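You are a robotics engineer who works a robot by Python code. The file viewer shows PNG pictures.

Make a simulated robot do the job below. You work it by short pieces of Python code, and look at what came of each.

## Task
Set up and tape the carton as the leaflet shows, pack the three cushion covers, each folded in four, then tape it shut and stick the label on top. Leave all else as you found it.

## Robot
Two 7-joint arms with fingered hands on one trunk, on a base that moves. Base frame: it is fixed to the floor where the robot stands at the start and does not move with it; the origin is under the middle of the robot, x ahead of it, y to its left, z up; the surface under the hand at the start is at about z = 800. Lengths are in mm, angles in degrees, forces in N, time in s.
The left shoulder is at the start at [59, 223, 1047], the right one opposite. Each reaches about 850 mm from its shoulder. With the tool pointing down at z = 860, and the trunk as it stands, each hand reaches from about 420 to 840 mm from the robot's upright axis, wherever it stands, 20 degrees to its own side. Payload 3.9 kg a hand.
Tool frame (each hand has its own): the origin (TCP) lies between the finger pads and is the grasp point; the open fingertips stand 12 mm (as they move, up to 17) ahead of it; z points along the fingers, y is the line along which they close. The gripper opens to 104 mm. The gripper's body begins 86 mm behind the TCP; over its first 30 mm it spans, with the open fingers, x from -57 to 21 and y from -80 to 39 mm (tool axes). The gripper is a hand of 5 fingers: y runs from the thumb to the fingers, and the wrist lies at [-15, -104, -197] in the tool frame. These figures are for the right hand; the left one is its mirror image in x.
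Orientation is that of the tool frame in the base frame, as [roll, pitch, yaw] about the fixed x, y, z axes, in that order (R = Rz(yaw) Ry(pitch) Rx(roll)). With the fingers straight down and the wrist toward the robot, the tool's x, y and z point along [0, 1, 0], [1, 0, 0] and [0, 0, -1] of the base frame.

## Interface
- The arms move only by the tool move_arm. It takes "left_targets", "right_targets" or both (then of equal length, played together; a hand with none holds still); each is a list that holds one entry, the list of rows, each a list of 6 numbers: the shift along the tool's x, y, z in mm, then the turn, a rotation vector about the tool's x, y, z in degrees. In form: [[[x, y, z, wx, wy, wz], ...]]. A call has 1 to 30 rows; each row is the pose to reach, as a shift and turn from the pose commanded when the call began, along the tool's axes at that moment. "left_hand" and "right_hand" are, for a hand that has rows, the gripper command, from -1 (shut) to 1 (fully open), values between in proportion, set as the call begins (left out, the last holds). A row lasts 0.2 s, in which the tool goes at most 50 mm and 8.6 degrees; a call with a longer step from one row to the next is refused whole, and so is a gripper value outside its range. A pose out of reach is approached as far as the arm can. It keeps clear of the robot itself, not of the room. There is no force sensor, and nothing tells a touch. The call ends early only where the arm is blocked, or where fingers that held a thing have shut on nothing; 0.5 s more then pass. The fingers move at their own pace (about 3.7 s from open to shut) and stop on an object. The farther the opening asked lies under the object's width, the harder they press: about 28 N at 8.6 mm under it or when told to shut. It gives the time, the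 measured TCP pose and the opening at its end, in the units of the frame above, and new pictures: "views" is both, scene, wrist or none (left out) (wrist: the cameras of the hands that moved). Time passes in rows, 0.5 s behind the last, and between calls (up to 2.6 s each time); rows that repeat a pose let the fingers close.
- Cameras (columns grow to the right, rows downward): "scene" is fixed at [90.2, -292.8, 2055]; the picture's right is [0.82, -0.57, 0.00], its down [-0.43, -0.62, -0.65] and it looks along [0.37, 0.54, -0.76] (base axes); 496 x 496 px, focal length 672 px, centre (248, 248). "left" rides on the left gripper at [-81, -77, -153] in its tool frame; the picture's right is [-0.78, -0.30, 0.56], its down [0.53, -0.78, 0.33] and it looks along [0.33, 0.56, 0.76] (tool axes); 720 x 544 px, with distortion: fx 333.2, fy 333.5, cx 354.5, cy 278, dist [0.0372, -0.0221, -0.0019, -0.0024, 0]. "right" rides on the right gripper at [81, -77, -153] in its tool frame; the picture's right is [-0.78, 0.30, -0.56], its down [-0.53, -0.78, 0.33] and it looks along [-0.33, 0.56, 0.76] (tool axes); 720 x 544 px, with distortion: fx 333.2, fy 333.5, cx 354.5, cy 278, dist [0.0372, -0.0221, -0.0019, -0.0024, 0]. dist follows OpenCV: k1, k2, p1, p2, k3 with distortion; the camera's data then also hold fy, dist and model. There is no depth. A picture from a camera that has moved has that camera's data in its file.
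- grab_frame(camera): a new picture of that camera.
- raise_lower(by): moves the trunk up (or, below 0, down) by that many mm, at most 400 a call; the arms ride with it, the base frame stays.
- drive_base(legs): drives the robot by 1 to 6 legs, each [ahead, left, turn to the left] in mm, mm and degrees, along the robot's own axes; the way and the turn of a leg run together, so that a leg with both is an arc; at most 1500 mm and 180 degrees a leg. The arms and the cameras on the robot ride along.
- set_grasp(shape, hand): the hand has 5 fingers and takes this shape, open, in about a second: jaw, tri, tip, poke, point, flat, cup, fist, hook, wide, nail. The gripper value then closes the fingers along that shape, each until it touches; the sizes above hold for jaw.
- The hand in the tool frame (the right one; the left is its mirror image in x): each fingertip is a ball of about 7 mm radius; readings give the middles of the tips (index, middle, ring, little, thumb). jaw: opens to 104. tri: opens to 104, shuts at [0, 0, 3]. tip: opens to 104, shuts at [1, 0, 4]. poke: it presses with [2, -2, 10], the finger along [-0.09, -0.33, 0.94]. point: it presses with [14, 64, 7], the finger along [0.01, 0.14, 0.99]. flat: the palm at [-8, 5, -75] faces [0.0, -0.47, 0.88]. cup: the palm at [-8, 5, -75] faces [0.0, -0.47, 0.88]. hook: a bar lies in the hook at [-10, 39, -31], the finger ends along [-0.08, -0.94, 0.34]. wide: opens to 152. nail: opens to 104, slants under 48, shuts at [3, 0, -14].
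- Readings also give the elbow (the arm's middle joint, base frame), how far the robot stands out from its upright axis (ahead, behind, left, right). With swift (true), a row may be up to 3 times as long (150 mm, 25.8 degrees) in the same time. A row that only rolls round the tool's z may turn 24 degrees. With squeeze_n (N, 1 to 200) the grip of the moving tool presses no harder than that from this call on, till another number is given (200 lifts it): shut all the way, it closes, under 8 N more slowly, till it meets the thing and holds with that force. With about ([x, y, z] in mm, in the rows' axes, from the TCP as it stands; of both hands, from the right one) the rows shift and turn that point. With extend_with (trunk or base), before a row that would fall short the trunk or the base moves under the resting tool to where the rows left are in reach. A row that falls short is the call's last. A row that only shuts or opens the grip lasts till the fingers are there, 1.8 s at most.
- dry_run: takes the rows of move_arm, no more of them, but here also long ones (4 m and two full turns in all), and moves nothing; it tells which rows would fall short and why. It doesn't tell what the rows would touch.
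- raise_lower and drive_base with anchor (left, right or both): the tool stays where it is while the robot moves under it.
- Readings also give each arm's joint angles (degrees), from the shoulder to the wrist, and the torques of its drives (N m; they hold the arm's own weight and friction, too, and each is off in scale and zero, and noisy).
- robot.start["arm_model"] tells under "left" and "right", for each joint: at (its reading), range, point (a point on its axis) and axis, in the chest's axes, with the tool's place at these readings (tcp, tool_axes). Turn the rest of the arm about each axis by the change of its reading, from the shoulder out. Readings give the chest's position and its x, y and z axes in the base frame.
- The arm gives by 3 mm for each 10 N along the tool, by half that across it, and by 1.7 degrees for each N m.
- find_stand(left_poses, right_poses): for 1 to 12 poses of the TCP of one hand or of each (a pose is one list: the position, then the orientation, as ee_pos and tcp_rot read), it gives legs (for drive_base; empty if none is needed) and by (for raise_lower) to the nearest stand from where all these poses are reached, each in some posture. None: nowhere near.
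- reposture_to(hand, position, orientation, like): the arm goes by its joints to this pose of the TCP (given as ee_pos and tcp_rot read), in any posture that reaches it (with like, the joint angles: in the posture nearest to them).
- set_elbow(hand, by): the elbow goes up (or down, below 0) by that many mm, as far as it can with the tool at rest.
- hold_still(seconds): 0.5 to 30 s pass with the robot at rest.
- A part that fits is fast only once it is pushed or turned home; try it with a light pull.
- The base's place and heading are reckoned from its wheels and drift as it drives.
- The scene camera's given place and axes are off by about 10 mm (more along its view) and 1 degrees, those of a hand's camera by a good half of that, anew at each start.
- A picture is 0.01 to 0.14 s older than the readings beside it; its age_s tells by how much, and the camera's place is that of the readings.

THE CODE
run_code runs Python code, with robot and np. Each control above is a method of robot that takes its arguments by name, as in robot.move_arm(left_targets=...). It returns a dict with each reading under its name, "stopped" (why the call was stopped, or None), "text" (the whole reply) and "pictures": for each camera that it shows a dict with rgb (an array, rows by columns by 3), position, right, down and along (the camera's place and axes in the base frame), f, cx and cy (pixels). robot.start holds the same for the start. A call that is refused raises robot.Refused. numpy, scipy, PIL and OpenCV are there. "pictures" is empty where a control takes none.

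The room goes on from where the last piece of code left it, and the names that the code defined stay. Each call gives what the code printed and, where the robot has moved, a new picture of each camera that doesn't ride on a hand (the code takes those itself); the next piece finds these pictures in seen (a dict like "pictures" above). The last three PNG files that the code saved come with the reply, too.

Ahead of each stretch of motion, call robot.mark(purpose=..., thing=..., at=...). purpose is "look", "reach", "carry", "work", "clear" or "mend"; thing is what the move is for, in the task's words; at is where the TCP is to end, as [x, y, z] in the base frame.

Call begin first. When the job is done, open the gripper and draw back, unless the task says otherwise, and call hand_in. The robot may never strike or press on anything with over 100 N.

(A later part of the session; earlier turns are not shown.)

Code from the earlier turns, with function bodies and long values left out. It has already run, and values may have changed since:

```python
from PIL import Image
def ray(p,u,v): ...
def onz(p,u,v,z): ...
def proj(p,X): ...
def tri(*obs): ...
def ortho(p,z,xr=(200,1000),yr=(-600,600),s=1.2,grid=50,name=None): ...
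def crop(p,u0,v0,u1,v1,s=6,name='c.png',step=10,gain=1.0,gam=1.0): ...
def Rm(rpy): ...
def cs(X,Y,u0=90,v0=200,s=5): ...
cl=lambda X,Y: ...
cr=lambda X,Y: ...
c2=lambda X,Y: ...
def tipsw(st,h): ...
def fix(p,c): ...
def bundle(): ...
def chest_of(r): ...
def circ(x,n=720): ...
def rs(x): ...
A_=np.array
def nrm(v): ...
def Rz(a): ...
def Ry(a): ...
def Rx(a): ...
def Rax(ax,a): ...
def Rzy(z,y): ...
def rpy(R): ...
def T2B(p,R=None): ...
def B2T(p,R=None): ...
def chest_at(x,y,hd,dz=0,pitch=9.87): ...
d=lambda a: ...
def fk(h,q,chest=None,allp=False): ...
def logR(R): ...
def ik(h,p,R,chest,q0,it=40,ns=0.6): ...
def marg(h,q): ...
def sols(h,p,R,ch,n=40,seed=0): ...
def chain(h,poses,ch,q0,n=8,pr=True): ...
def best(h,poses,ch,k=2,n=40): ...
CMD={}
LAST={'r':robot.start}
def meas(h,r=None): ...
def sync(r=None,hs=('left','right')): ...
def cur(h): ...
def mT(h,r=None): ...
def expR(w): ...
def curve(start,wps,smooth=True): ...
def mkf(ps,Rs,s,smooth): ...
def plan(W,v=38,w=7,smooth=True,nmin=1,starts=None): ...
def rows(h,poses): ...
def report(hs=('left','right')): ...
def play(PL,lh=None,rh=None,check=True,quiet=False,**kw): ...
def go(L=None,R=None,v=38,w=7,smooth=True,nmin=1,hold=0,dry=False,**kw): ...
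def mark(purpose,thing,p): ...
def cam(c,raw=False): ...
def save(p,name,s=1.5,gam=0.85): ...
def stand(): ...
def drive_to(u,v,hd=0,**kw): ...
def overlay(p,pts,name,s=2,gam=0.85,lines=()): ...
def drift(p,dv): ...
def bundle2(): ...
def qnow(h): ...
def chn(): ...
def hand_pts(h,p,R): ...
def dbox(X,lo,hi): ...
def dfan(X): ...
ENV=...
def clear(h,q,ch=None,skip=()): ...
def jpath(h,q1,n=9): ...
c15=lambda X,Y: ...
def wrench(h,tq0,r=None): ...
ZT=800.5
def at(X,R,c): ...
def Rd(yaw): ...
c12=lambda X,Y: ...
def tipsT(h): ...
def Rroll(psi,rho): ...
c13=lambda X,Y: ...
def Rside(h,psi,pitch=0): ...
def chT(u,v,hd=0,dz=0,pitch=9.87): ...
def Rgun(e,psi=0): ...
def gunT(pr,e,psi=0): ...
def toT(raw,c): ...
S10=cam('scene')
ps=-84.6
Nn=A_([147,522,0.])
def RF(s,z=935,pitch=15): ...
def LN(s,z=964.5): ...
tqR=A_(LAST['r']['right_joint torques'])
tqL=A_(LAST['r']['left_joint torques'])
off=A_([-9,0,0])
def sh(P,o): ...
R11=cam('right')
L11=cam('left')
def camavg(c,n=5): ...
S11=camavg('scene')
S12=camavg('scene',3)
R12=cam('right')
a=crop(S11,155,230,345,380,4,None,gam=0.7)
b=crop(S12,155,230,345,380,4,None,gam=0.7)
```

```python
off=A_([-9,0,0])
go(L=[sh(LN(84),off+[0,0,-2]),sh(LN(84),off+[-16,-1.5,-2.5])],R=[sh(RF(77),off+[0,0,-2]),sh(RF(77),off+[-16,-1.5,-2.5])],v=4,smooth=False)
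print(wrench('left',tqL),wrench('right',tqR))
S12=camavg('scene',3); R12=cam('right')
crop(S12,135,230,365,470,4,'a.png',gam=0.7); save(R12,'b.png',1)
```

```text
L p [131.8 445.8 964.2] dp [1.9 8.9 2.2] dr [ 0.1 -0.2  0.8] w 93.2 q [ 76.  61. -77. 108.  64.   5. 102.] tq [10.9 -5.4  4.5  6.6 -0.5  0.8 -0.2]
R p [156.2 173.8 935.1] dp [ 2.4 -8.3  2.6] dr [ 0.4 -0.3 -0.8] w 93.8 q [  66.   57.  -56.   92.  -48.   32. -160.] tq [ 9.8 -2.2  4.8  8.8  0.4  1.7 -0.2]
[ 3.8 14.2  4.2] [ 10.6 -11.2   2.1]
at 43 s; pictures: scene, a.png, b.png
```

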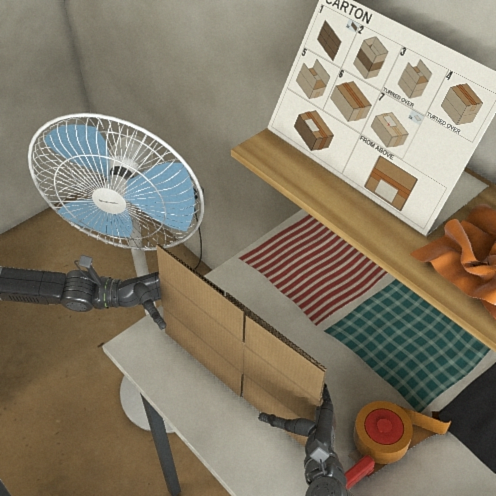

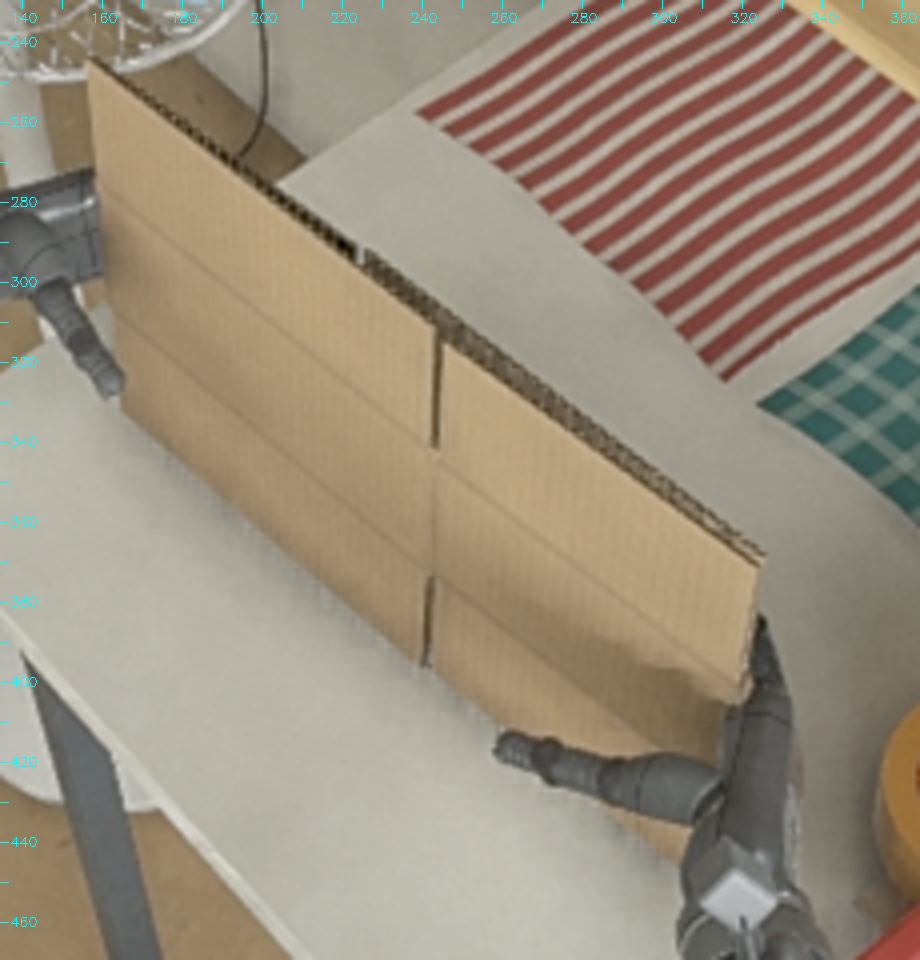

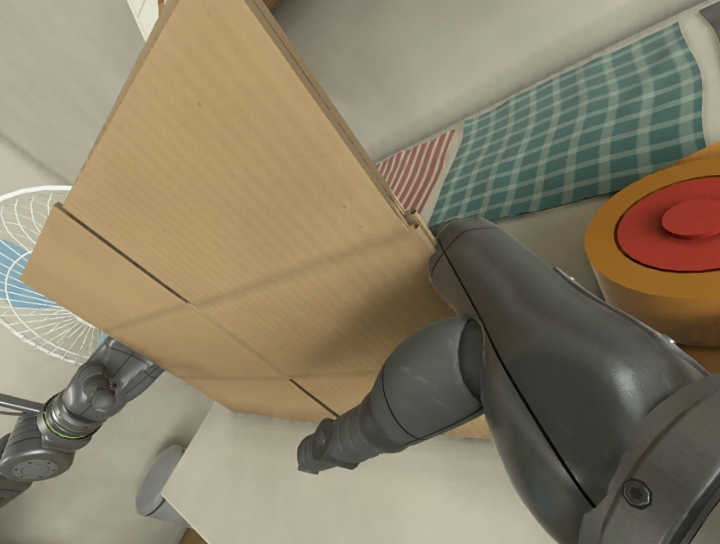

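```python
def rotabout(P,c,a,dz=0): return (A_(c,float)+Rz(a)@(P[0]-A_(c,float))+[0,0,dz],Rz(a)@P[1])
PLc,PRc=cur('left'),cur('right'); cc=Nn+270*d(ps)+[-20,0,0]
go(L=[rotabout(PLc,cc,0,-2.5),rotabout(PLc,cc,5,-3)],R=[rotabout(PRc,cc,0,-2.5),rotabout(PRc,cc,5,-3)],v=4,smooth=False)
print(wrench('left',tqL),wrench('right',tqR))
S12=camavg('scene',3); R12=cam('right')
crop(S12,135,230,365,470,4,'a.png',gam=0.7); save(R12,'b.png',1)
```

```text
L p [114.9 440.5 963.1] dp [0.9 6.3 4.1] dr [ 0.9 -0.4  0.8] w 93.2 q [ 43.  52. -37. 116.  54. -16.  97.] tq [ 7.5  0.5  0.5  6.1  0.3 -0.  -0.2]
R p [162.7 173.6 933.9] dp [ 2.8 -9.   4.4] dr [ 0.5 -0.3 -1.2] w 93.8 q [  66.   53.  -54.   85.  -46.   40. -165.] tq [10.3 -2.8  2.6  8.4  0.5  2.1 -0.3]
[17.7  3.7  9.3] [  9.9 -12.9   3.5]
at 45 s; pictures: scene, a.png, b.png
```

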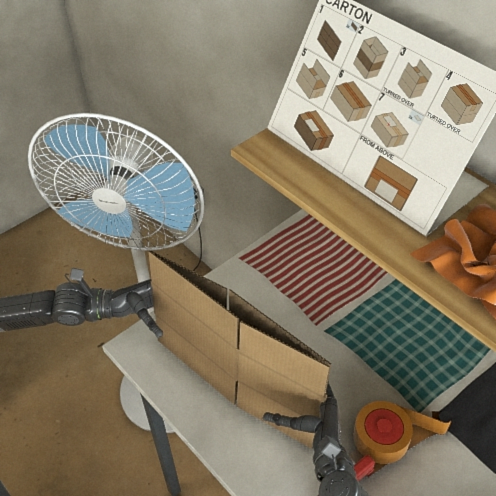

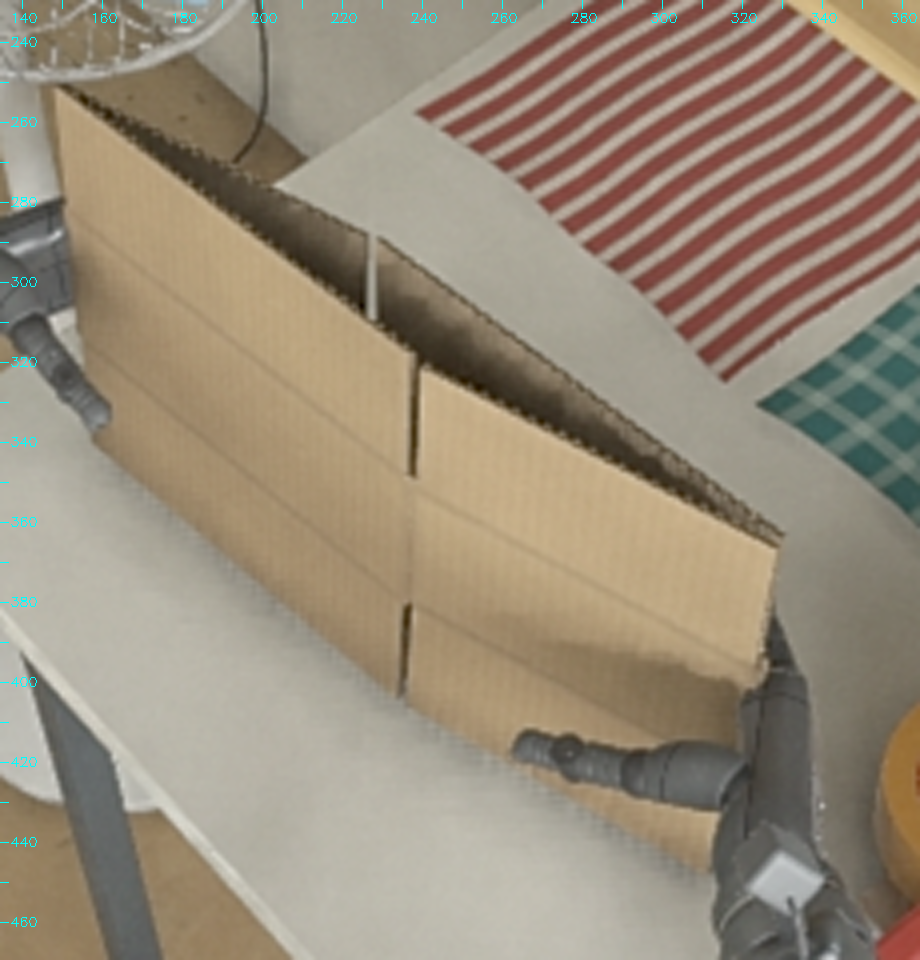

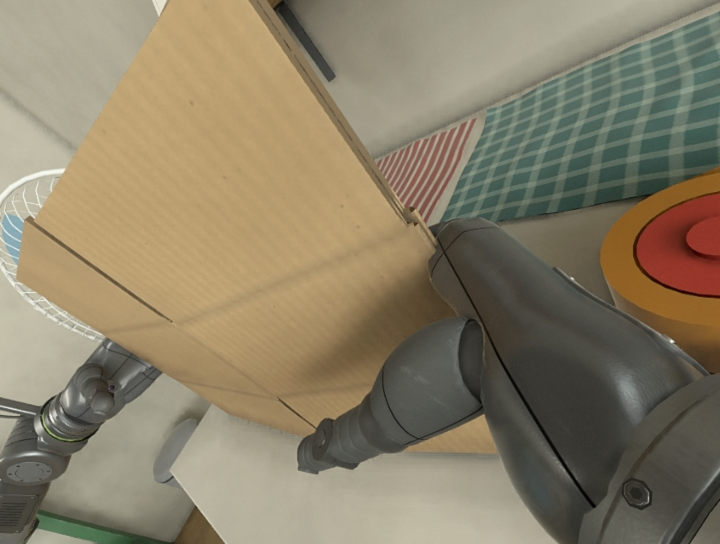

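```python
cL=A_([10,15,-70.]); cR=A_([12,15,-68.])
def pt(P,c): return P[0]+P[1]@A_(c,float)
Nc,Fc=pt(mT('left'),cL),pt(mT('right'),cR); print(Nc,Fc,np.linalg.norm((Nc-Fc)[:2]))
D0=np.linalg.norm((Nc-Fc)[:2])+2; Cc=(Nc+Fc)/2; ps=np.degrees(np.arctan2(*(Fc-Nc)[[1,0]])); print(Cc,ps)
zL,zR=Nc[2]+0.5,Fc[2]+0.5
def diag(D,C,ps,ol,orr,dz=0,pitch=15):
    N=A_([C[0],C[1],zL+dz])-d(ps)*(D+D0-420)/2; F=A_([C[0],C[1],zR+dz])+d(ps)*(D+D0-420)/2
    return at(N,Rside('left',ps+ol,0),cL),at(F,Rside('right',ps+180-orr,pitch),cR)
W=[diag(400,Cc,ps,3,1),diag(380,Cc+[5,0,0],ps,8,4),diag(358,Cc+[10,0,0],ps,14,8)]
go(L=[w[0] for w in W],R=[w[1] for w in W],v=4,w=2,lh=1,rh=1)
S12=camavg('scene',2); R12=cam('right'); L12=cam('left')
save(R12,'b.png',1); save(L12,'c.png',1)
```

```text
[116.04 512.21 954.24] [187.32 113.93 962.75] 404.60559879743704
[151.68 313.07 958.49] -79.85416924915899
L p [145.9 414.4 965.5] dp [-0.3  1.7  0.8] dr [ 0.3  0.  -0.5] w 101.6 q [ 36.  30. -24. 118.  25. -35. 106.] tq [11.8  1.5  2.9  5.8  0.3  1.4  0. ]
R p [173.3 202.2 934.5] dp [-1.4 -3.2  0.4] dr [0.2 0.2 1.1] w 101.3 q [  70.   54.  -60.   91.  -54.   28. -154.] tq [12.9  0.8  8.6  4.8  0.7 -0.7 -0.1]
at 48 s; pictures: scene, b.png, c.png
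```

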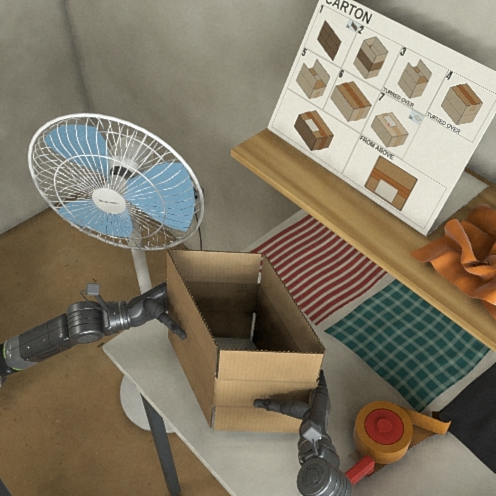

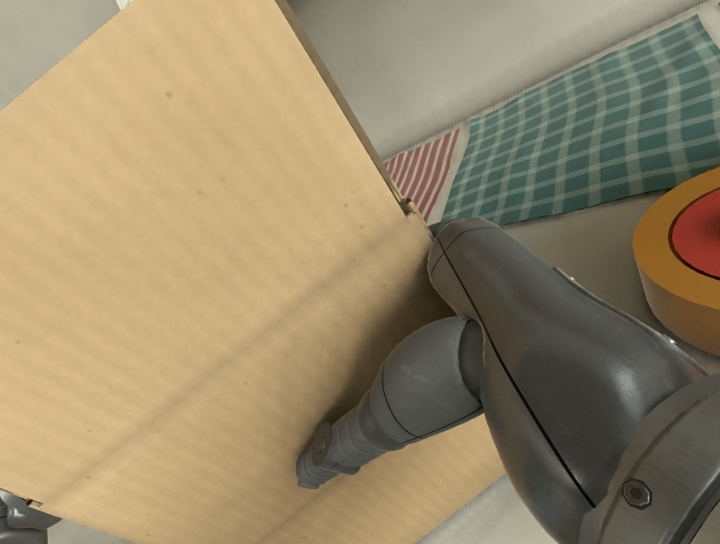

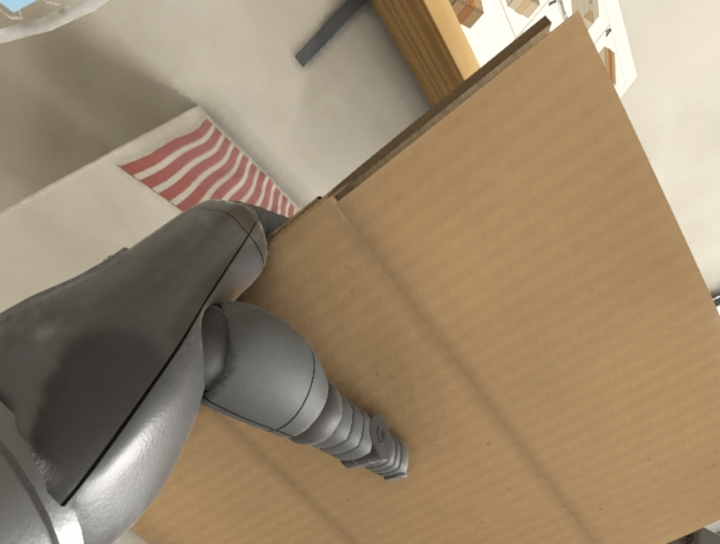

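```python
def quad(S_,px,z):
    Q=A_([onz(S_,u,v,z) for u,v in px])[:,:2]; 
    sd=[np.linalg.norm(Q[(i+1)%4]-Q[i]) for i in range(4)]; dr=[np.degrees(np.arctan2(*(Q[(i+1)%4]-Q[i])[::-1])) for i in range(4)]
    an=[(180-abs((dr[i]-dr[i-1]+180)%360-180)) for i in range(4)]
    print('corners',Q.round(0).tolist(),'c',Q.mean(0).round(0),'sides',np.round(sd),'dirs',np.round(dr,1),'angles',np.round(an,1)); return Q
quad(S12,[(167,251),(262,254),(324,351),(218,351)],1082)
def shape(h,s):
    r=robot.set_grasp(shape=s,hand=h); LAST['r']=r; print(h,s,r[h+'_fingertips'],r['stopped']); return r
shape('left','flat'); shape('right','flat'); report()
R12=cam('right'); L12=cam('left')
save(R12,'b.png',1); save(L12,'c.png',1)
```

```text
corners [[149.0, 489.0], [277.0, 360.0], [208.0, 130.0], [76.0, 251.0]] c [178. 308.] sides [182. 240. 179. 249.] dirs [ -45.3 -106.8  137.4   73. ] angles [ 61.7 118.5  64.2 115.6]
left flat [[-12.2, 95.3, -23.6], [10.6, 101.0, -13.8], [32.4, 93.8, -19.8], [52.4, 75.4, -36.5], [-59.9, 46.8, -47.8]] None
right flat [[11.5, 94.0, -21.6], [-10.8, 101.9, -14.8], [-32.2, 92.5, -18.9], [-54.3, 73.1, -32.9], [47.7, 53.9, -47.9]] None
L p [146.4 412.4 965.2] dp [ 0.1 -0.3  0.5] dr [-0.1  0.2  0.3] w 96.0 q [ 35.  28. -24. 118.  24. -36. 107.] tq [11.9  2.3  3.8  5.1 -0.2  1.3 -0.2]
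R p [173.6 205.5 934.3] dp [-1.1  0.1  0.2] dr [0.4 0.1 0.3] w 0.0 q [  70.   54.  -61.   92.  -55.   27. -152.] tq [12.7  2.7  8.4  3.6  0.3 -0.6 -0.2]
at 51 s; pictures: scene, b.png, c.png
```

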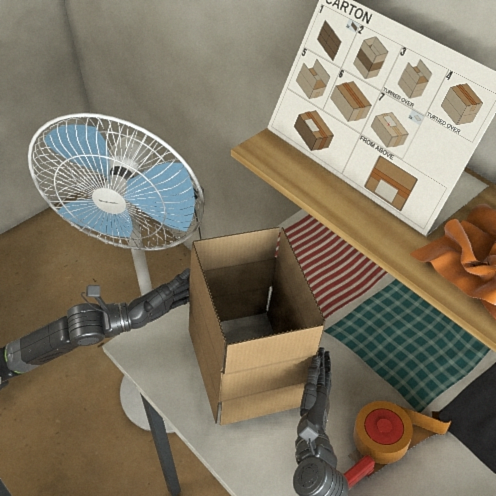

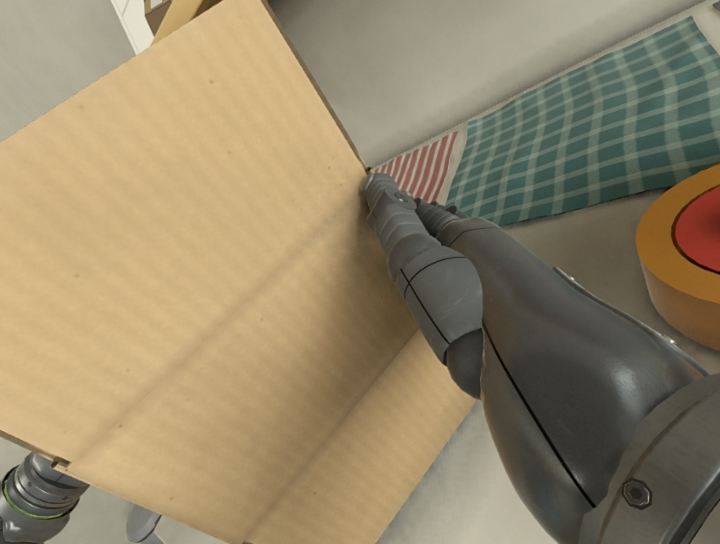

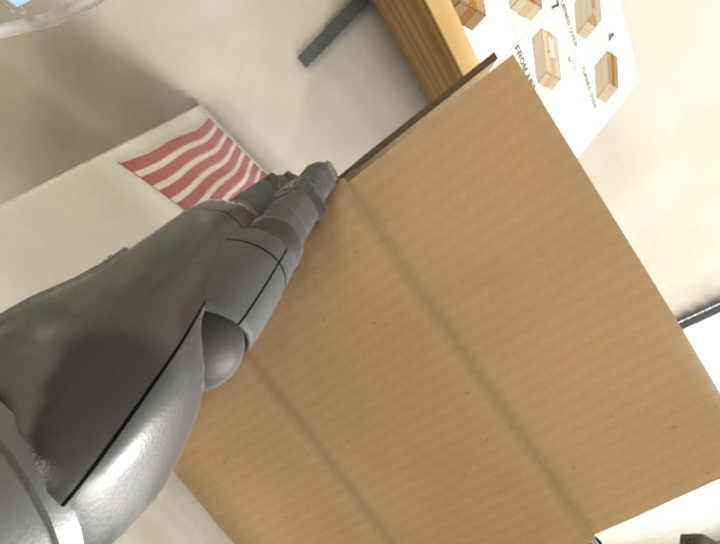

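```python
S13=camavg('scene',3); crop(S13,170,210,350,440,4,'a.png',gam=0.8)
Q=quad(S13,[(191,241),(283,228),(324,323),(226,345)],1082)
print(onz(S13,219,424,802),onz(S13,300,403,805))
```

```text
corners [[199.0, 478.0], [353.0, 382.0], [249.0, 170.0], [94.0, 251.0]] c [224. 320.] sides [182. 236. 175. 250.] dirs [ -32.1 -116.2  152.3   65.2] angles [82.7 95.9 88.5 92.9]
[ 70.65 265.97 802.  ] [222.07 188.3  805.  ]
at 51 s; pictures: a.png
```

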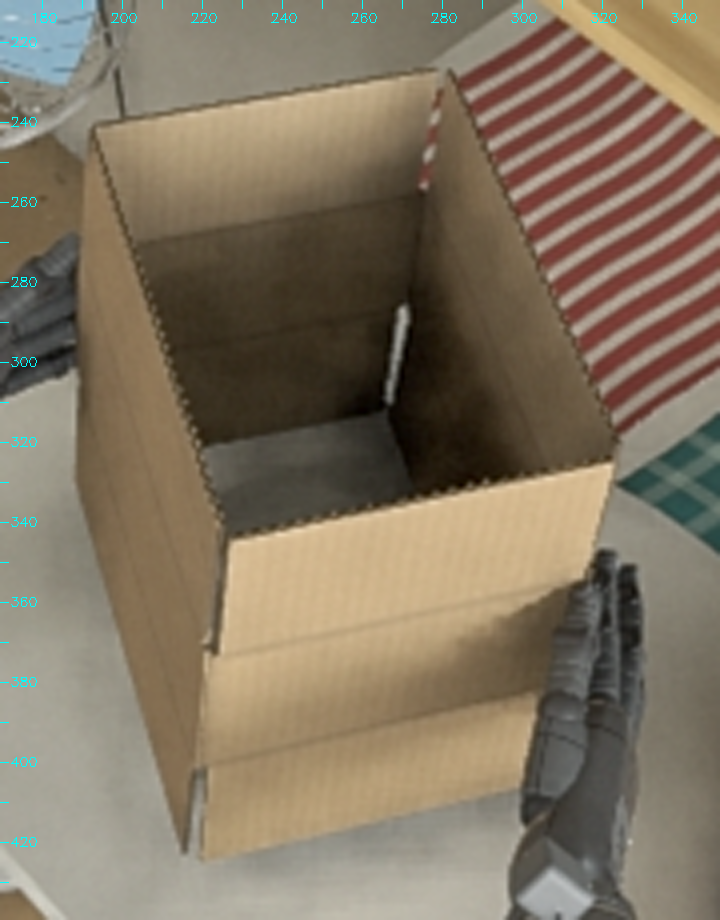

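```python
Nn=A_([190,482,0.]);Fp=A_([240,177,0.]);ps=-80.7
PLc,PRc=cur('left'),cur('right')
L1=sh(rotabout(PLc,Nn,12),20*d(ps)+[-25,0,0]); R1_=sh(rotabout(PRc,Fp,-14),-20*d(ps)+[-25,0,0])
mark('work','carton',L1[0])
go(L=L1,R=R1_,v=8,w=3)
S14=cam('scene')
L2_=sh(L1,-50*d(ps)); R2_=sh(R1_,50*d(ps))
mark('clear','carton',L2_[0])
go(L=L2_,R=R2_,v=12)
S15=camavg('scene',3)
Image.fromarray(np.hstack([crop(S14,150,210,350,450,3,None,gam=.8),crop(S15,150,210,350,450,3,None,gam=.8)])).save('a.png')
```

```text
L p [139.2 385.  965.3] dp [-0.6 -0.3  0.6] dr [ 0.  0. -0.] w 96.0 q [ 31.  12. -24. 123.  -2. -48. 111.] tq [10.4 -0.2  1.7  5.2 -0.3  1.1 -0.2]
R p [153.5 242.3 934.6] dp [-1.8  2.2  0.5] dr [0.2 0.1 0.1] w 0.0 q [ 124.   48. -137.  110.  -47.  -23. -130.] tq [12.4 -2.8  7.8 -0.8 -0.3 -1.  -0.2]
L p [131.2 433.7 965.6] dp [-0.6 -1.   0.9] dr [ 0. -0. -0.] w 96.0 q [ 28.  20. -19. 126.   6. -46. 110.] tq [10.   1.5  3.1  5.4 -0.4  1.2 -0.2]
R p [162.5 192.6 933.9] dp [-0.9  1.8 -0.2] dr [0.1 0.1 0.3] w 0.0 q [ 112.   60. -120.  106.  -61.  -10. -126.] tq [11.4 -1.1  8.2 -0.2 -0.1 -1.  -0.2]
at 56 s; pictures: scene, a.png
```

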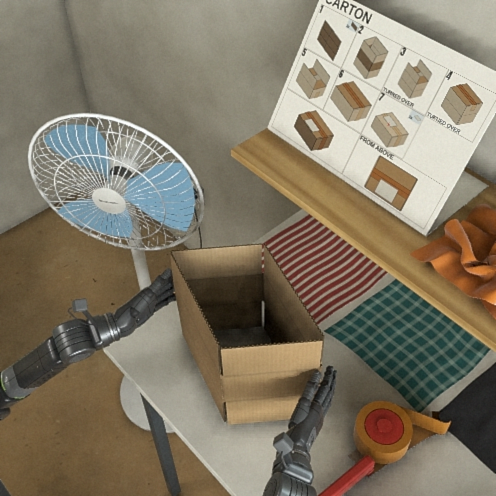

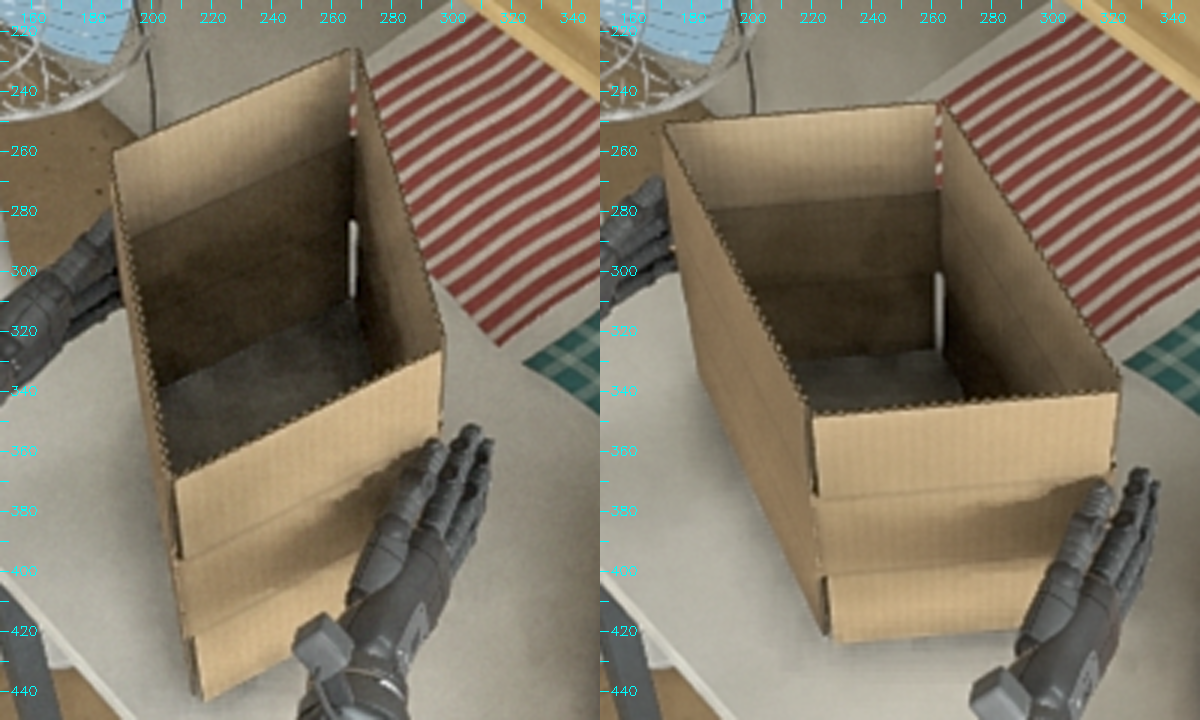

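```python
k=lambda X,Y,o=0:cs(X-o,Y,150,210,3)
quad(S14,[k(113,152),k(355,48),k(444,345),k(172,478)],1082)
quad(S15,[k(664,124,600),k(941,101,600),k(1120,386,600),k(810,412,600)],1082)
print(onz(S15,*k(828,638,600),801),onz(S15,*k(700,375,600),801),tipsT('left'),tipsT('right'))
R15=cam('right'); L15=cam('left'); save(R15,'b.png',1); save(L15,'c.png',1)
```

```text
corners [[163.0, 445.0], [336.0, 407.0], [213.0, 199.0], [41.0, 237.0]] c [188. 322.] sides [177. 241. 177. 241.] dirs [ -12.5 -120.6  167.4   59.4] angles [108.1  71.9 108.   71.9]
corners [[155.0, 485.0], [297.0, 379.0], [225.0, 150.0], [84.0, 256.0]] c [190. 317.] sides [178. 240. 177. 240.] dirs [ -36.6 -107.6  143.    72.7] angles [ 70.7 109.   70.6 109.7]
[ 83.18 260.6  801.  ] [150.59 485.58 801.  ] [[ 195.14  509.32  977.2 ]
 [ 205.42  512.36  953.7 ]
 [ 195.7   511.09  932.4 ]
 [ 170.77  508.63  911.  ]
 [ 148.71  504.42 1005.8 ]] [[252.74 152.61 952.29]
 [262.66 150.92 928.59]
 [251.74 142.07 907.28]
 [225.2  132.18 889.89]
 [210.76 146.64 985.63]]
at 56 s; pictures: b.png, c.png
```

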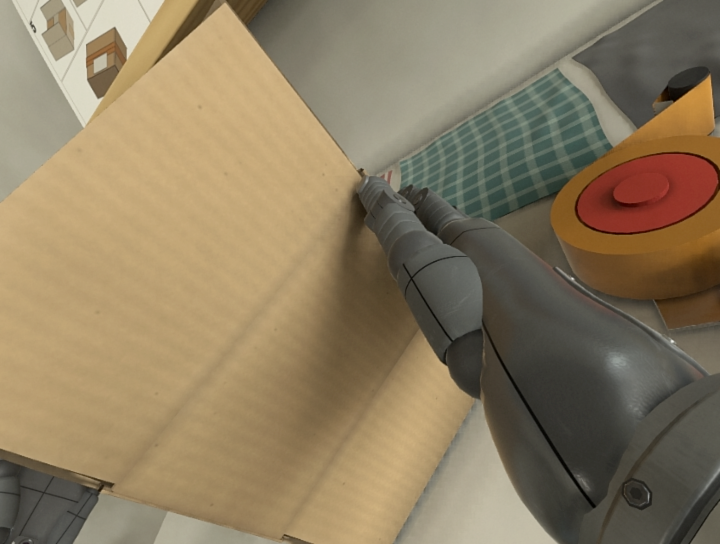

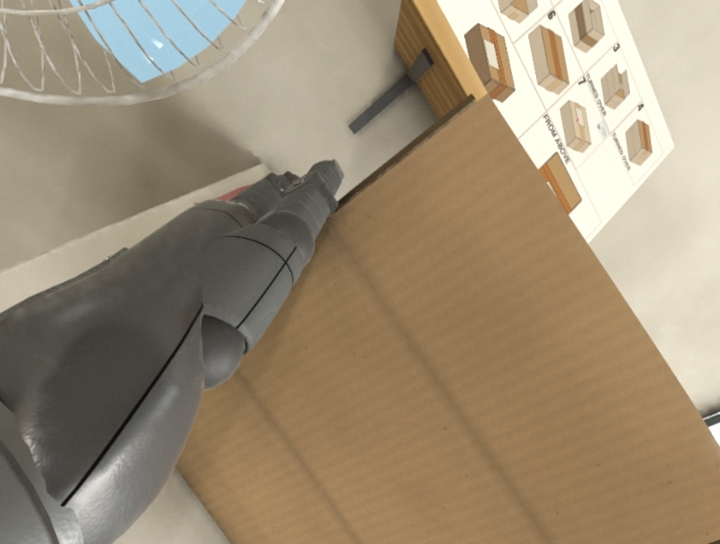

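```python
Nn=A_([163,445,0.]);Fp=A_([213,199,0.]);ps=-78.5
L3_=sh(rotabout(L1,Nn,10),35*d(ps)+[-5,0,0]); R3_=sh(rotabout(R1_,Fp,2),-35*d(ps)+[-5,0,0])
mark('work','carton',L3_[0])
go(L=[L1,L3_],R=[R1_,R3_],dry=True)
go(L=[L1,L3_],R=[R1_,R3_],v=10,w=3)
S14=cam('scene'); crop(S14,150,200,350,470,3,'a.png',gam=.8)
```

```text
3 rows: every row is in reach
left fingertips at the last pose, as now bent (base frame): [[474.0, 456.0, 977.0], [483.0, 462.0, 954.0], [475.0, 458.0, 932.0], [451.0, 448.0, 910.0], [431.0, 437.0, 1005.0]]
right fingertips at the last pose, as now bent (base frame): [[530.0, 265.0, 953.0], [540.0, 265.0, 929.0], [532.0, 255.0, 909.0], [507.0, 240.0, 891.0], [490.0, 253.0, 986.0]]
L p [151.9 347.5 965.1] dp [-0.6 -0.5  0.4] dr [-0.1 -0.   0.2] w 96.0 q [ 34.   4. -33. 118. -27. -56. 123.] tq [10.9 -2.8  1.5  4.7 -0.3  1.2 -0.3]
R p [140.3 272.9 934.6] dp [-1.6  0.5  0.5] dr [ 0.4 -0.3  0.3] w 96.0 q [ 121.   46. -133.  112.  -42.  -24. -137.] tq [12.  -2.4  7.6 -1.  -0.2 -0.7 -0.2]
at 58 s; pictures: scene, a.png
```

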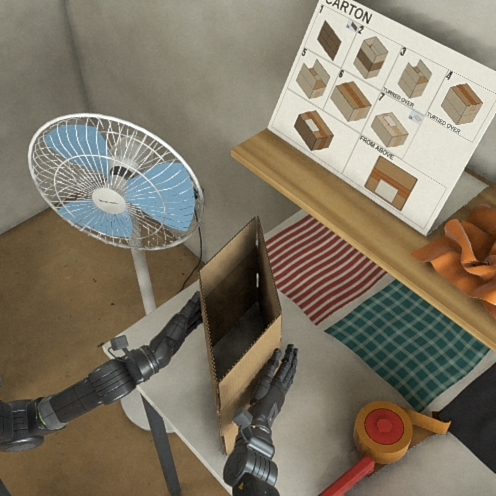

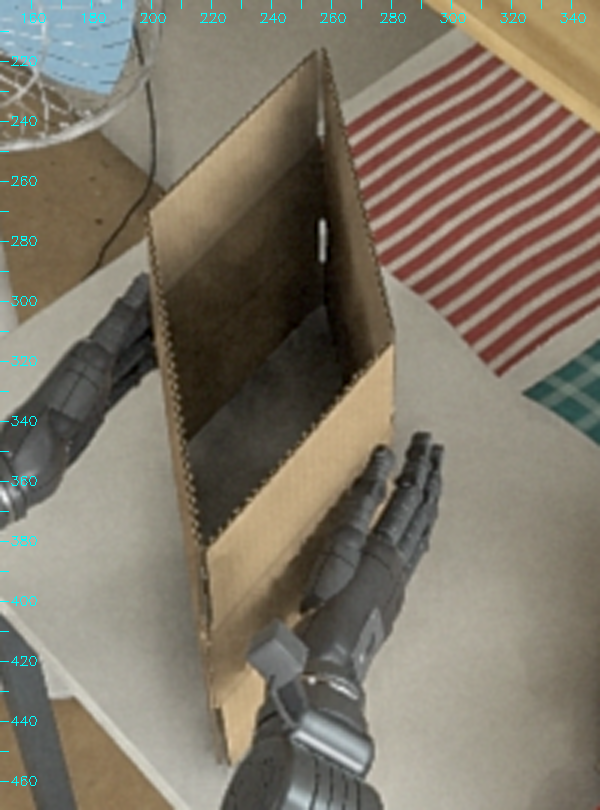

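```python
k=lambda X,Y:cs(X,Y,150,200,3)
quad(S14,[k(148,214),k(322,48),k(394,338),k(203,548)],1082)
L4_=sh(L3_,-85*d(ps)); R4_=sh(R3_,85*d(ps))
mark('clear','carton',L4_[0])
go(L=L4_,R=R4_,v=14)
S15=camavg('scene',3); crop(S15,150,200,350,470,3,'a.png',gam=.8)
```

```text
corners [[163.0, 410.0], [338.0, 442.0], [210.0, 238.0], [37.0, 207.0]] c [187. 324.] sides [178. 241. 176. 239.] dirs [  10.4 -122.2 -169.8   58.2] angles [132.2  47.4 132.4  48. ]
L p [134.9 430.2 965.5] dp [-0.8 -1.   0.8] dr [-0.  0. -0.] w 96.0 q [ 30.  18. -26. 127. -15. -55. 124.] tq [10.4  0.5  2.8  4.6 -0.7  1.  -0.2]
R p [158.1 189.3 934.2] dp [-0.8  0.2  0.1] dr [ 0.2 -0.2  0.5] w 96.0 q [ 102.   63. -107.  106.  -73.   -3. -119.] tq [11.8  0.   8.4  0.2  0.  -1.2 -0.2]
at 60 s; pictures: scene, a.png
```

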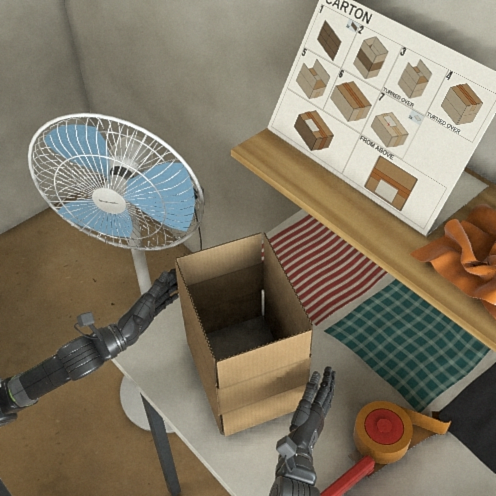

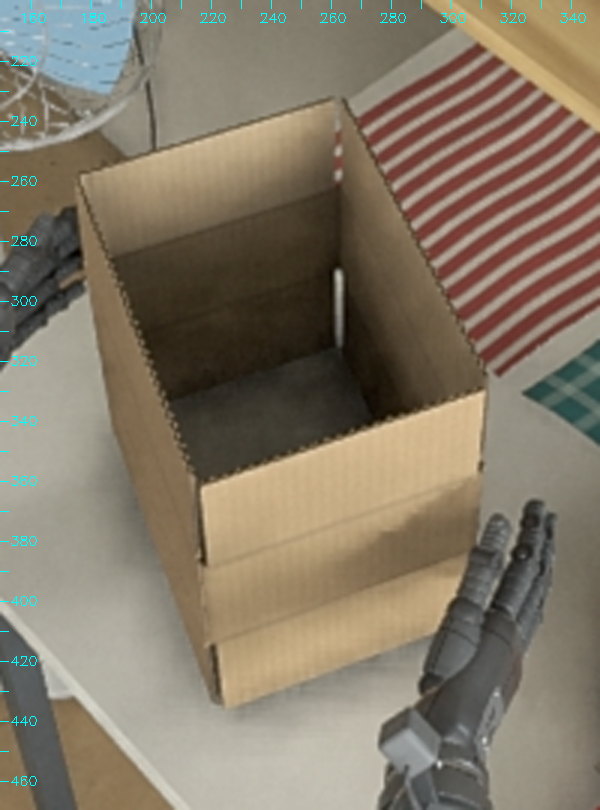

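```python
Q=quad(S15,[k(78,174),k(341,96),k(488,384),k(197,480)],1082)
print(onz(S15,*k(216,702),801))
print(LAST['r']['trunk travel left (down, up)'],LAST['r']['chest position'])
fF=nrm([0,.88,.47]); nF=nrm([0,-.47,.88])
def Rflat(f,n):
    f=nrm(f); n=A_(n,float); n=nrm(n-f*(n@f)); return np.stack([np.cross(f,n),f,n],1)@np.stack([np.cross(fF,nF),fF,nF],1).T
mt={'left':A_([10.6,101,-14.]),'right':A_([-10.6,101,-14.])}
Z=A_([0,0,1.])
def flap_pose(h,H,inw,phi,r,dip,off=10,lat=0):
    # H hinge centre, inw inward direction, phi flap angle from upright, r radius, dip finger slope
    a=np.radians(phi); e=np.sin(a)*inw+np.cos(a)*Z; n=-np.cos(a)*inw+np.sin(a)*Z
    X=H+r*e+off*n; b=np.radians(dip); f=np.cos(b)*inw-np.sin(b)*Z; nn=-np.sin(b)*inw-np.cos(b)*Z
    return at(X,Rflat(f,nn),mt[h])
Cb=np.r_[Q.mean(0),0]; ax=-112.5
Ha=Cb-119*d(ax)+[0,0,990]; Hb=Cb+119*d(ax)+[0,0,990]
seq=[(-25,62,35),(0,60,40),(30,58,48),(60,56,58),(90,54,66),(130,52,74)]
for dz in (0,150):
  c=chT(-434,334,0,dz)
  for h,H,inw in(('left',Ha,d(ax)),('right',Hb,-d(ax))):
    print(dz); q,_=ik(h,*CMD[h],c,qnow(h))
    ps_=[T2B(*flap_pose(h,H,inw,*s)) for s in seq]
    qs=best(h,ps_,c,1,25)
```

```text
corners [[151.0, 465.0], [318.0, 401.0], [227.0, 177.0], [62.0, 242.0]] c [190. 321.] sides [179. 242. 177. 240.] dirs [ -21.  -112.1  158.7   68.3] angles [90.7 88.9 90.8 89.6]
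[ 61.4  247.39 801.  ]
[-172.0, 219.0] [-122.4, 272.0, 1053.6]
0
0
-- 0 14
right [  82.   89. 1040.] err 0.0 marg 19 q [120.  52. -83.  84. -64.  88. 151.] elb [-171. -134. 1122.] wr [  65.    9. 1249.]
right [  92.  112. 1057.] err 0.0 marg 21 q [128.  45. -92.  79. -61.  89. 151.] elb [-155. -104. 1161.] wr [  82.   50. 1272.]
right [ 104.  142. 1066.] err 0.0 marg 20 q [ 133.   34. -102.   71.  -58.   91.  151.] elb [-134.  -53. 1198.] wr [ 106.  108. 1287.]
right [ 115.  168. 1065.] err 0.0 marg 20 q [ 135.   22. -109.   61.  -56.   95.  150.] elb [-115.    8. 1219.] wr [ 132.  170. 1288.]
right [ 121.  184. 1051.] err 0.0 marg 17 q [ 134.   14. -114.   54.  -56.   98.  148.] elb [-101.   52. 1219.] wr [ 150.  214. 1271.]
right [ 121.  184. 1027.] err 0.0 marg 14 q [ 131.    9. -118.   52.  -57.  101.  148.] elb [ -91.   77. 1209.] wr [ 162.  242. 1239.]
150
150
-- 0 19
right [  82.   89. 1040.] err 0.0 marg 21 q [ 76.  51. -46.  95.  92. -90. -29.] elb [-170. -133. 1121.] wr [  65.    9. 1249.]
right [  92.  112. 1057.] err 0.0 marg 24 q [ 86.  47. -56.  92.  92. -91. -25.] elb [-142. -116. 1153.] wr [  82.   50. 1272.]
right [ 104.  142. 1066.] err 0.0 marg 22 q [ 97.  40. -69.  86.  93. -93. -21.] elb [-110.  -82. 1191.] wr [ 106.  108. 1287.]
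right [ 115.  168. 1065.] err 0.0 marg 20 q [105.  30. -82.  77.  95. -95. -20.] elb [ -83.  -36. 1228.] wr [ 132.  170. 1288.]
right [ 121.  184. 1051.] err 0.0 marg 20 q [109.  23. -93.  70.  98. -95. -20.] elb [ -68.    5. 1248.] wr [ 150.  214. 1271.]
right [ 121.  184. 1027.] err 0.0 marg 20 q [ 110.   17. -101.   65.   99.  -95.  -21.] elb [ -60.   35. 1250.] wr [ 162.  242. 1239.]
at 60 s; pictures: none, as the robot has not moved
```

```python
def seg(a,b,r0,r1,n,name): return [(name,A_(a,float)+(A_(b,float)-A_(a,float))*t,r0+(r1-r0)*t) for t in np.linspace(0,1,n)]
def handmodel(shape_,tips=None):
    # right hand, tool frame
    S_=[('wrist',A_([-15,-104,-197.]),46),('neck',A_([-15,-75,-158.]),34),('neck',A_([-15,-55,-132.]),28),('cam',A_([81,-77,-158.]),22),('cam',A_([45,-77,-160.]),9)]
    for x in(-38,-15,4):
        S_+=seg([x,-42,-116],[x,20,-80],17,14,4,'palm')
    mcp=[[6,26,-72],[-11,28,-72],[-28,26,-74],[-43,22,-77]]
    if shape_=='flat':
        T_=[[11.5,94.5,-22],[-10.8,101.5,-14.5],[-32,93,-19],[-53.5,74,-34],[48,54,-48]]
        for m,t in zip(mcp,T_): S_+=seg(m,t,10,7,6,'fing')
        S_+=seg([14,-42,-112],[38,5,-80],17,13,4,'thumb')+seg([38,5,-80],T_[4],12,8,4,'thumb')
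    else:
        T_=tips
        for m,t in zip(mcp,T_):
            m=A_(m,float);t=A_(t,float); L_=np.linalg.norm(t-m); tot=95 if m[0]>-40 else 80
            bow=0.42*np.sqrt(max(tot**2-L_**2,0)); u_=(t-m)/L_; mid=(m+t)/2+bow*A_([0,u_[2],-u_[1]])
            S_+=seg(m,mid,10,9,4,'fing')+seg(mid,t,9,7,4,'fing')
        t=A_(T_[4],float); mid=A_([0,-45+0.15*(t[1]+8),-52.])
        S_+=seg([2,-36,-100],mid,18,14,4,'thumb')+seg(mid,t,12,7,5,'thumb')
    return [s[0] for s in S_],A_([s[1] for s in S_]),A_([s[2] for s in S_],float)
FLAT=handmodel('flat')
def hworld(h,P,HM): return P[0]+(HM[1]*[1 if h=='right' else -1,1,1])@P[1].T
def dslab(X,o,ex,ey,lx,ly,t=1.7):
    # plate: origin o, spans +-lx along ex, 0..ly along ey
    ez=np.cross(ex,ey); D=X-o; a=np.maximum(abs(D@ex)-lx,0); b=D@ey; b=np.maximum(np.maximum(-b,b-ly),0); c=np.maximum(abs(D@ez)-t,0)
    return np.sqrt(a*a+b*b+c*c)
def flap_pose2(h,H,inw,phi,r,dip,az,lat=0,roll=0,off=9):
    a=np.radians(phi); e=np.sin(a)*inw+np.cos(a)*Z; n=-np.cos(a)*inw+np.sin(a)*Z
    X=H+r*e+off*n+lat*np.cross(Z,inw); b=np.radians(dip); i2=Rz(az)@inw; f=np.cos(b)*i2-np.sin(b)*Z; nn=Rax(f,roll)@(-np.sin(b)*i2-np.cos(b)*Z)
    return at(X,Rflat(f,nn),mt[h])
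def flapclear(h,P,H,inw,phi,HM=FLAT):
    X=hworld(h,P,HM); a=np.radians(phi); s_=np.cross(Z,inw); out={}
    for nm,dd in (('own',dslab(X,H,s_,np.sin(a)*inw+np.cos(a)*Z,87,88)),('side+',dslab(X,H+119*inw+89*s_-100*Z,inw,Z,120,193)),('side-',dslab(X,H+119*inw-89*s_-100*Z,inw,Z,120,193))):
        dd=dd-HM[2]
        if nm=='own': dd=dd[[n!='fing' for n in HM[0]]]; 
        out[nm]=int(dd.min())
    return out
seq=[(-25,62,22),(0,60,28),(30,58,38),(60,56,48),(90,54,56),(132,52,64)]
for dz in (100,200):
  c=chT(-434,334,0,dz)
  for h,H,inw,opts in(('left',Ha,d(ax),[(40,20),(55,25)]),('right',Hb,-d(ax),[(0,0),(-20,-10)])):
    for az,lat in opts:
        Ps=[flap_pose2(h,H,inw,*s,az,lat) for s in seq]
        print(dz,h,az,[list(flapclear(h,P,H,inw,max(s[0],0)).values()) for P,s in zip(Ps,seq)])
        qs=best(h,[T2B(*P) for P in Ps],c,0,20)
        for q in qs[:2]:
            q2,w,m=chain(h,[T2B(*P) for P in Ps[1:]],c,q,pr=False); print('   ',q.round(),q2.round(),round(w),round(m))
```

```text
100 left 40 [[25, 67, 37], [0, 55, 24], [16, 47, 24], [34, 39, 27], [51, 36, 27], [56, 33, 31]]
    [ 119.   30. -126.   48.  -19.   65.  106.] [ 113.    4. -109.   34.  -67.   91.  135.] 0 23
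    [ 87.  27. -40.  48.  87. -91. -56.] [108.   5. -89.  34.  94. -96. -43.] 0 19
100 left 55 [[5, 63, 27], [3, 55, 19], [11, 48, 28], [30, 45, 31], [51, 42, 31], [57, 39, 37]]
    [ 80.  33. -39.  70.  82. -82. -32.] [107.   7. -89.  40.  94. -96. -25.] 0 19
    [ 116.   41. -109.   70.  -49.   51.  139.] [ 116.    5. -114.   40.  -62.   88.  153.] 0 15
100 right 0 [[75, 69, 69], [46, 54, 49], [55, 26, 37], [57, 20, 37], [51, 20, 37], [28, 20, 37]]
    [ 63.  46. -23.  96.  91. -93. -31.] [110.  26. -92.  73.  99. -94. -20.] 0 20
    [ 126.   62. -115.   96.  -49.   54.  133.] [ 123.   23. -115.   73.  -64.   82.  156.] 0 16
100 right -20 [[51, 57, 70], [24, 33, 57], [35, 20, 40], [46, 21, 36], [51, 22, 34], [42, 25, 33]]
    [ 59.  51. -23. 112.  79. -85.  -5.] [110.  26. -92.  76.  98. -94.   2.] 0 20
    [  53.   25.    1.  112.   61. -112.  -15.] [110.  26. -91.  76.  98. -95.   2.] 0 6
200 left 40 [[25, 67, 37], [0, 55, 24], [16, 47, 24], [34, 39, 27], [51, 36, 27], [56, 33, 31]]
    [ 74.  22. -26.  49.  75. -89. -63.] [ 95.   7. -79.  38.  79. -92. -42.] 0 23
    [ 114.   27. -140.   49.   -2.   57.   93.] [ 104.    6. -108.   38.  -73.   82.  137.] 0 11
200 left 55 [[5, 63, 27], [3, 55, 19], [11, 48, 28], [30, 45, 31], [51, 42, 31], [57, 39, 37]]
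    [ 71.  35. -44.  70.  83. -71. -37.] [ 96.   8. -83.  43.  83. -90. -23.] 0 25
    [ 64.  26. -24.  70.  67. -83. -40.] [ 94.   8. -78.  43.  78. -92. -24.] 0 22
200 right 0 [[75, 69, 69], [46, 54, 49], [55, 26, 37], [57, 20, 37], [51, 20, 37], [28, 20, 37]]
    [  45.   31.   -4.   97.   72. -101.  -43.] [ 94.  26. -84.  75.  84. -92. -19.] 0 16
    [ 130.   56. -140.   97.  -31.   36.  113.] [ 112.   24. -114.   75.  -73.   74.  159.] 0 10
200 right -20 [[51, 57, 70], [24, 33, 57], [35, 20, 40], [46, 21, 36], [51, 22, 34], [42, 25, 33]]
    [ 37.  32.  -4. 113.  61. -93. -20.] [ 93.  27. -82.  78.  83. -92.   3.] 0 20
    [  39.    9.   13.  113.   43. -113.  -35.] [ 93.  27. -81.  78.  83. -93.   3.] 0 4
at 60 s; pictures: none, as the robot has not moved
```

```python
seq=[(-22,60,25),(0,60,30),(30,58,40),(60,56,50),(90,54,58),(132,52,66)]
c=chT(-434,334,0,130)
h='right';H=Hb;inw=-d(ax)
for az in(-40,-55,-70):
  for roll in(-40,-20,0,20):
    Ps=[flap_pose2(h,H,inw,*s,az,-28,roll) for s in seq]
    cl_=A_([list(flapclear(h,P,H,inw,max(s[0],0)).values()) for P,s in zip(Ps,seq)])
    q,e=ik(h,*T2B(*Ps[0]),c,[90,50,-80,95,-80,60,-160],80)
    q2,w,m=chain(h,[T2B(*P) for P in Ps[1:]],c,q,pr=False); print(az,roll,cl_[:,0],cl_[:,1:].min(0),q.round(),round(e),q2.round(),round(w),round(m))
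```

```text
-40 -40 [39 17 20 27 31 23] [15 19] [ 105.   61.  -91.  126. -129.   70. -165.] 0 [ 122.   34. -108.   87.  -96.   88. -172.] 130 0
-40 -20 [28  5 15 29 41 41] [20 20] [ 103.   62.  -86.  123. -118.   66. -155.] 0 [ 109.   23.  -95.   76.  -90.   94. -172.] 4 0
-40 0 [20  0 16 35 52 57] [31 25] [ 100.   64.  -83.  120. -107.   62. -146.] 0 [ 110.   23.  -96.   72.  -81.   91. -159.] 0 13
-40 20 [21 16 28 44 62 54] [46 34] [  97.   66.  -80.  118.  -98.   56. -137.] 0 [ 107.   26.  -92.   72.  -77.   90. -143.] 0 25
-55 -40 [17 -3  2 16 31 36] [ 4 22] [ 110.   50.  -96.  128. -131.   85. -143.] 0 [ 114.   19. -103.   77.  -90.   93. -172.] 2 0
-55 -20 [ 6 -5 -1 20 41 52] [11 26] [ 107.   54.  -91.  126. -124.   79. -131.] 0 [ 113.   20. -102.   74.  -82.   91. -158.] 0 14
-55 0 [ 1  5 13 31 52 58] [23 35] [ 105.   57.  -88.  125. -119.   72. -119.] 0 [ 111.   22.  -98.   73.  -79.   90. -142.] 0 19
-55 20 [ 8 19 28 44 62 54] [39 46] [ 100.   61.  -84.  125. -115.   63. -107.] 0 [ 108.   26.  -93.   75.  -77.   87. -125.] 0 20
-70 -40 [-3 -9 -3  6 31 48] [-5 27] [ 113.   39.  -99.  124. -127.   99. -125.] 0 [ 116.   14. -107.   72.  -83.   93. -159.] 0 13
-70 -20 [-6  5  5 19 41 62] [ 6 35] [ 110.   43.  -95.  124. -124.   92. -112.] 0 [ 114.   17. -104.   72.  -79.   92. -143.] 0 21
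-70 0 [-3 18 20 33 53 59] [13 46] [ 106.   47.  -90.  125. -123.   85.  -98.] 0 [ 111.   21.  -99.   73.  -78.   89. -126.] 0 20
-70 20 [ 5 27 32 45 63 54] [30 51] [ 102.   51.  -86.  127. -124.   77.  -84.] 0 [ 108.   25.  -93.   77.  -78.   85. -108.] 0 18
at 60 s; pictures: none, as the robot has not moved
```

```python
def HM_of(h):
    r=LAST['r']
    if r[h+'_shape']=='flat': return FLAT
    t=A_(r[h+'_fingertips'])*[1 if h=='right' else -1,1,1]; return handmodel('jaw',t.tolist())
def boxslabs(C,ax,zw=(890,990),top=(0,0,0,0),low=True):
    # returns slabs; top: angles from upright for (end-,end+,side+,side-) or None
    e=d(ax); s_=np.cross(Z,e); C=A_([C[0],C[1],0.]); out=[]
    z0=ZT if low else zw[0]
    for i,(c_,ex,lx,inw,dz) in enumerate(((C-119*e,s_,88,e,0),(C+119*e,s_,88,-e,0),(C+89*s_,e,119,-s_,4),(C-89*s_,e,119,s_,4))):
        out.append((c_+z0*Z,ex,Z,lx,zw[1]+dz-z0))
        if top[i] is not None:
            a=np.radians(top[i]); out.append((c_+(zw[1]+dz)*Z,ex,np.sin(a)*inw+np.cos(a)*Z,lx,88))
    return out
def check(PL,slabs=(),HMs=None,ch=None,every=1,extra=None):
    ch=ch or chn(); XS={}
    for h in PL:
        HM=(HMs or {}).get(h) or HM_of(h); q=qnow(h); worst={}; XS[h]=[]; mm=99; we=0
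        for i,P in enumerate(PL[h]):
            q,e=ik(h,*T2B(*P),ch,q); mm=min(mm,marg(h,q)); we=max(we,e)
            pts=[B2T(x) for x in fk(h,q,ch,True)[2]]
            X=np.vstack([hworld(h,P,HM),[pts[3]]+[pts[4]+(pts[5]-pts[4])*t for t in(0,.33,.66)]]); rr=np.r_[HM[2],60,48,46,42]; nm=HM[0]+['elbow']+['fore']*3
            XS[h].append((X,rr))
            D={k_:A_([f(x) for x in X])-rr for k_,f in ENV.items()}
            if len(slabs): D['box']=np.min([dslab(X,*s) for s in slabs],axis=0)-rr
            for k_,dd in D.items():
                j=dd.argmin()
                if k_ not in worst or dd[j]<worst[k_][0]: worst[k_]=(int(dd[j]),nm[j],i)
        print(h,'n',len(PL[h]),'ikerr',round(we),'marg',round(mm),'q',q.round(),{k_:v for k_,v in worst.items() if v[0]<120})
    if len(PL)==2:
        dd=[(np.linalg.norm(a[0][:,None]-b[0][None],axis=2)-a[1][:,None]-b[1][None]).min() for a,b in zip(XS['left'],XS['right'])]; print('hands',int(min(dd)),int(np.argmin(dd)))
mark('reach','carton flaps',Ha+[0,0,60])
r=robot.raise_lower(by=130); sync(r); report(); print(r['chest position'],r['chest axes'],r['trunk travel left (down, up)'],stand())
FL=[flap_pose2('left',Ha,d(ax),*s,58,22,-20) for s in seq]; FR=[flap_pose2('right',Hb,-d(ax),*s,-45,-20,20) for s in seq]
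PL=plan({'left':[FL[0]],'right':[FR[0]]}); check(PL,boxslabs(Cb,ax))
print([list(flapclear('left',P,Ha,d(ax),max(s[0],0)).values()) for P,s in zip(FL,seq)])
PL=plan({'left':FL,'right':FR}); check(PL)
```

```text
L p [ 135.4  430.  1094.3] dp [0. 0. 0.] dr [0. 0. 0.] w 96.0 q [ 26.  18. -28. 118. -14. -50. 127.] tq [11.7  0.5  3.6  5.7 -0.6  0.9 -0.3]
R p [ 158.   190.1 1063.5] dp [0. 0. 0.] dr [0. 0. 0.] w 96.0 q [  62.   55.  -65.   95.  -82.   15. -124.] tq [12.3  4.1  8.   2.7  0.1 -1.1 -0.1]
[-162.8, 266.2, 1187.2] [[0.9893, 0.1427, -0.0319], [-0.1427, 0.9898, 0.0009], [0.0317, 0.0037, 0.9995]] [-302.0, 89.0] (array([-434.4,  334. ]), np.float64(0.3))
left n 17 ikerr 0 marg 27 q [ 88.  32. -75.  50. 112. -71. -26.] {'fan': (69, 'wrist', 16), 'box': (6, 'thumb', 16)}
right n 17 ikerr 0 marg 30 q [  85.   59.  -77.  114. -106.   59. -129.] {'box': (5, 'fing', 4)}
hands 252 16
[[6, 64, 33], [20, 58, 37], [28, 57, 48], [44, 57, 51], [62, 56, 50], [54, 55, 54]]
left n 24 ikerr 33 marg 8 q [ 104.    0. -125.   27.  -44.   88.  164.] {'shelf': (116, 'fing', 11), 'fan': (40, 'wrist', 13)}
right n 24 ikerr 0 marg 21 q [  93.   20.  -83.   61.  -85.   94. -142.] {}
hands 26 23
at 62 s; pictures: scene
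```

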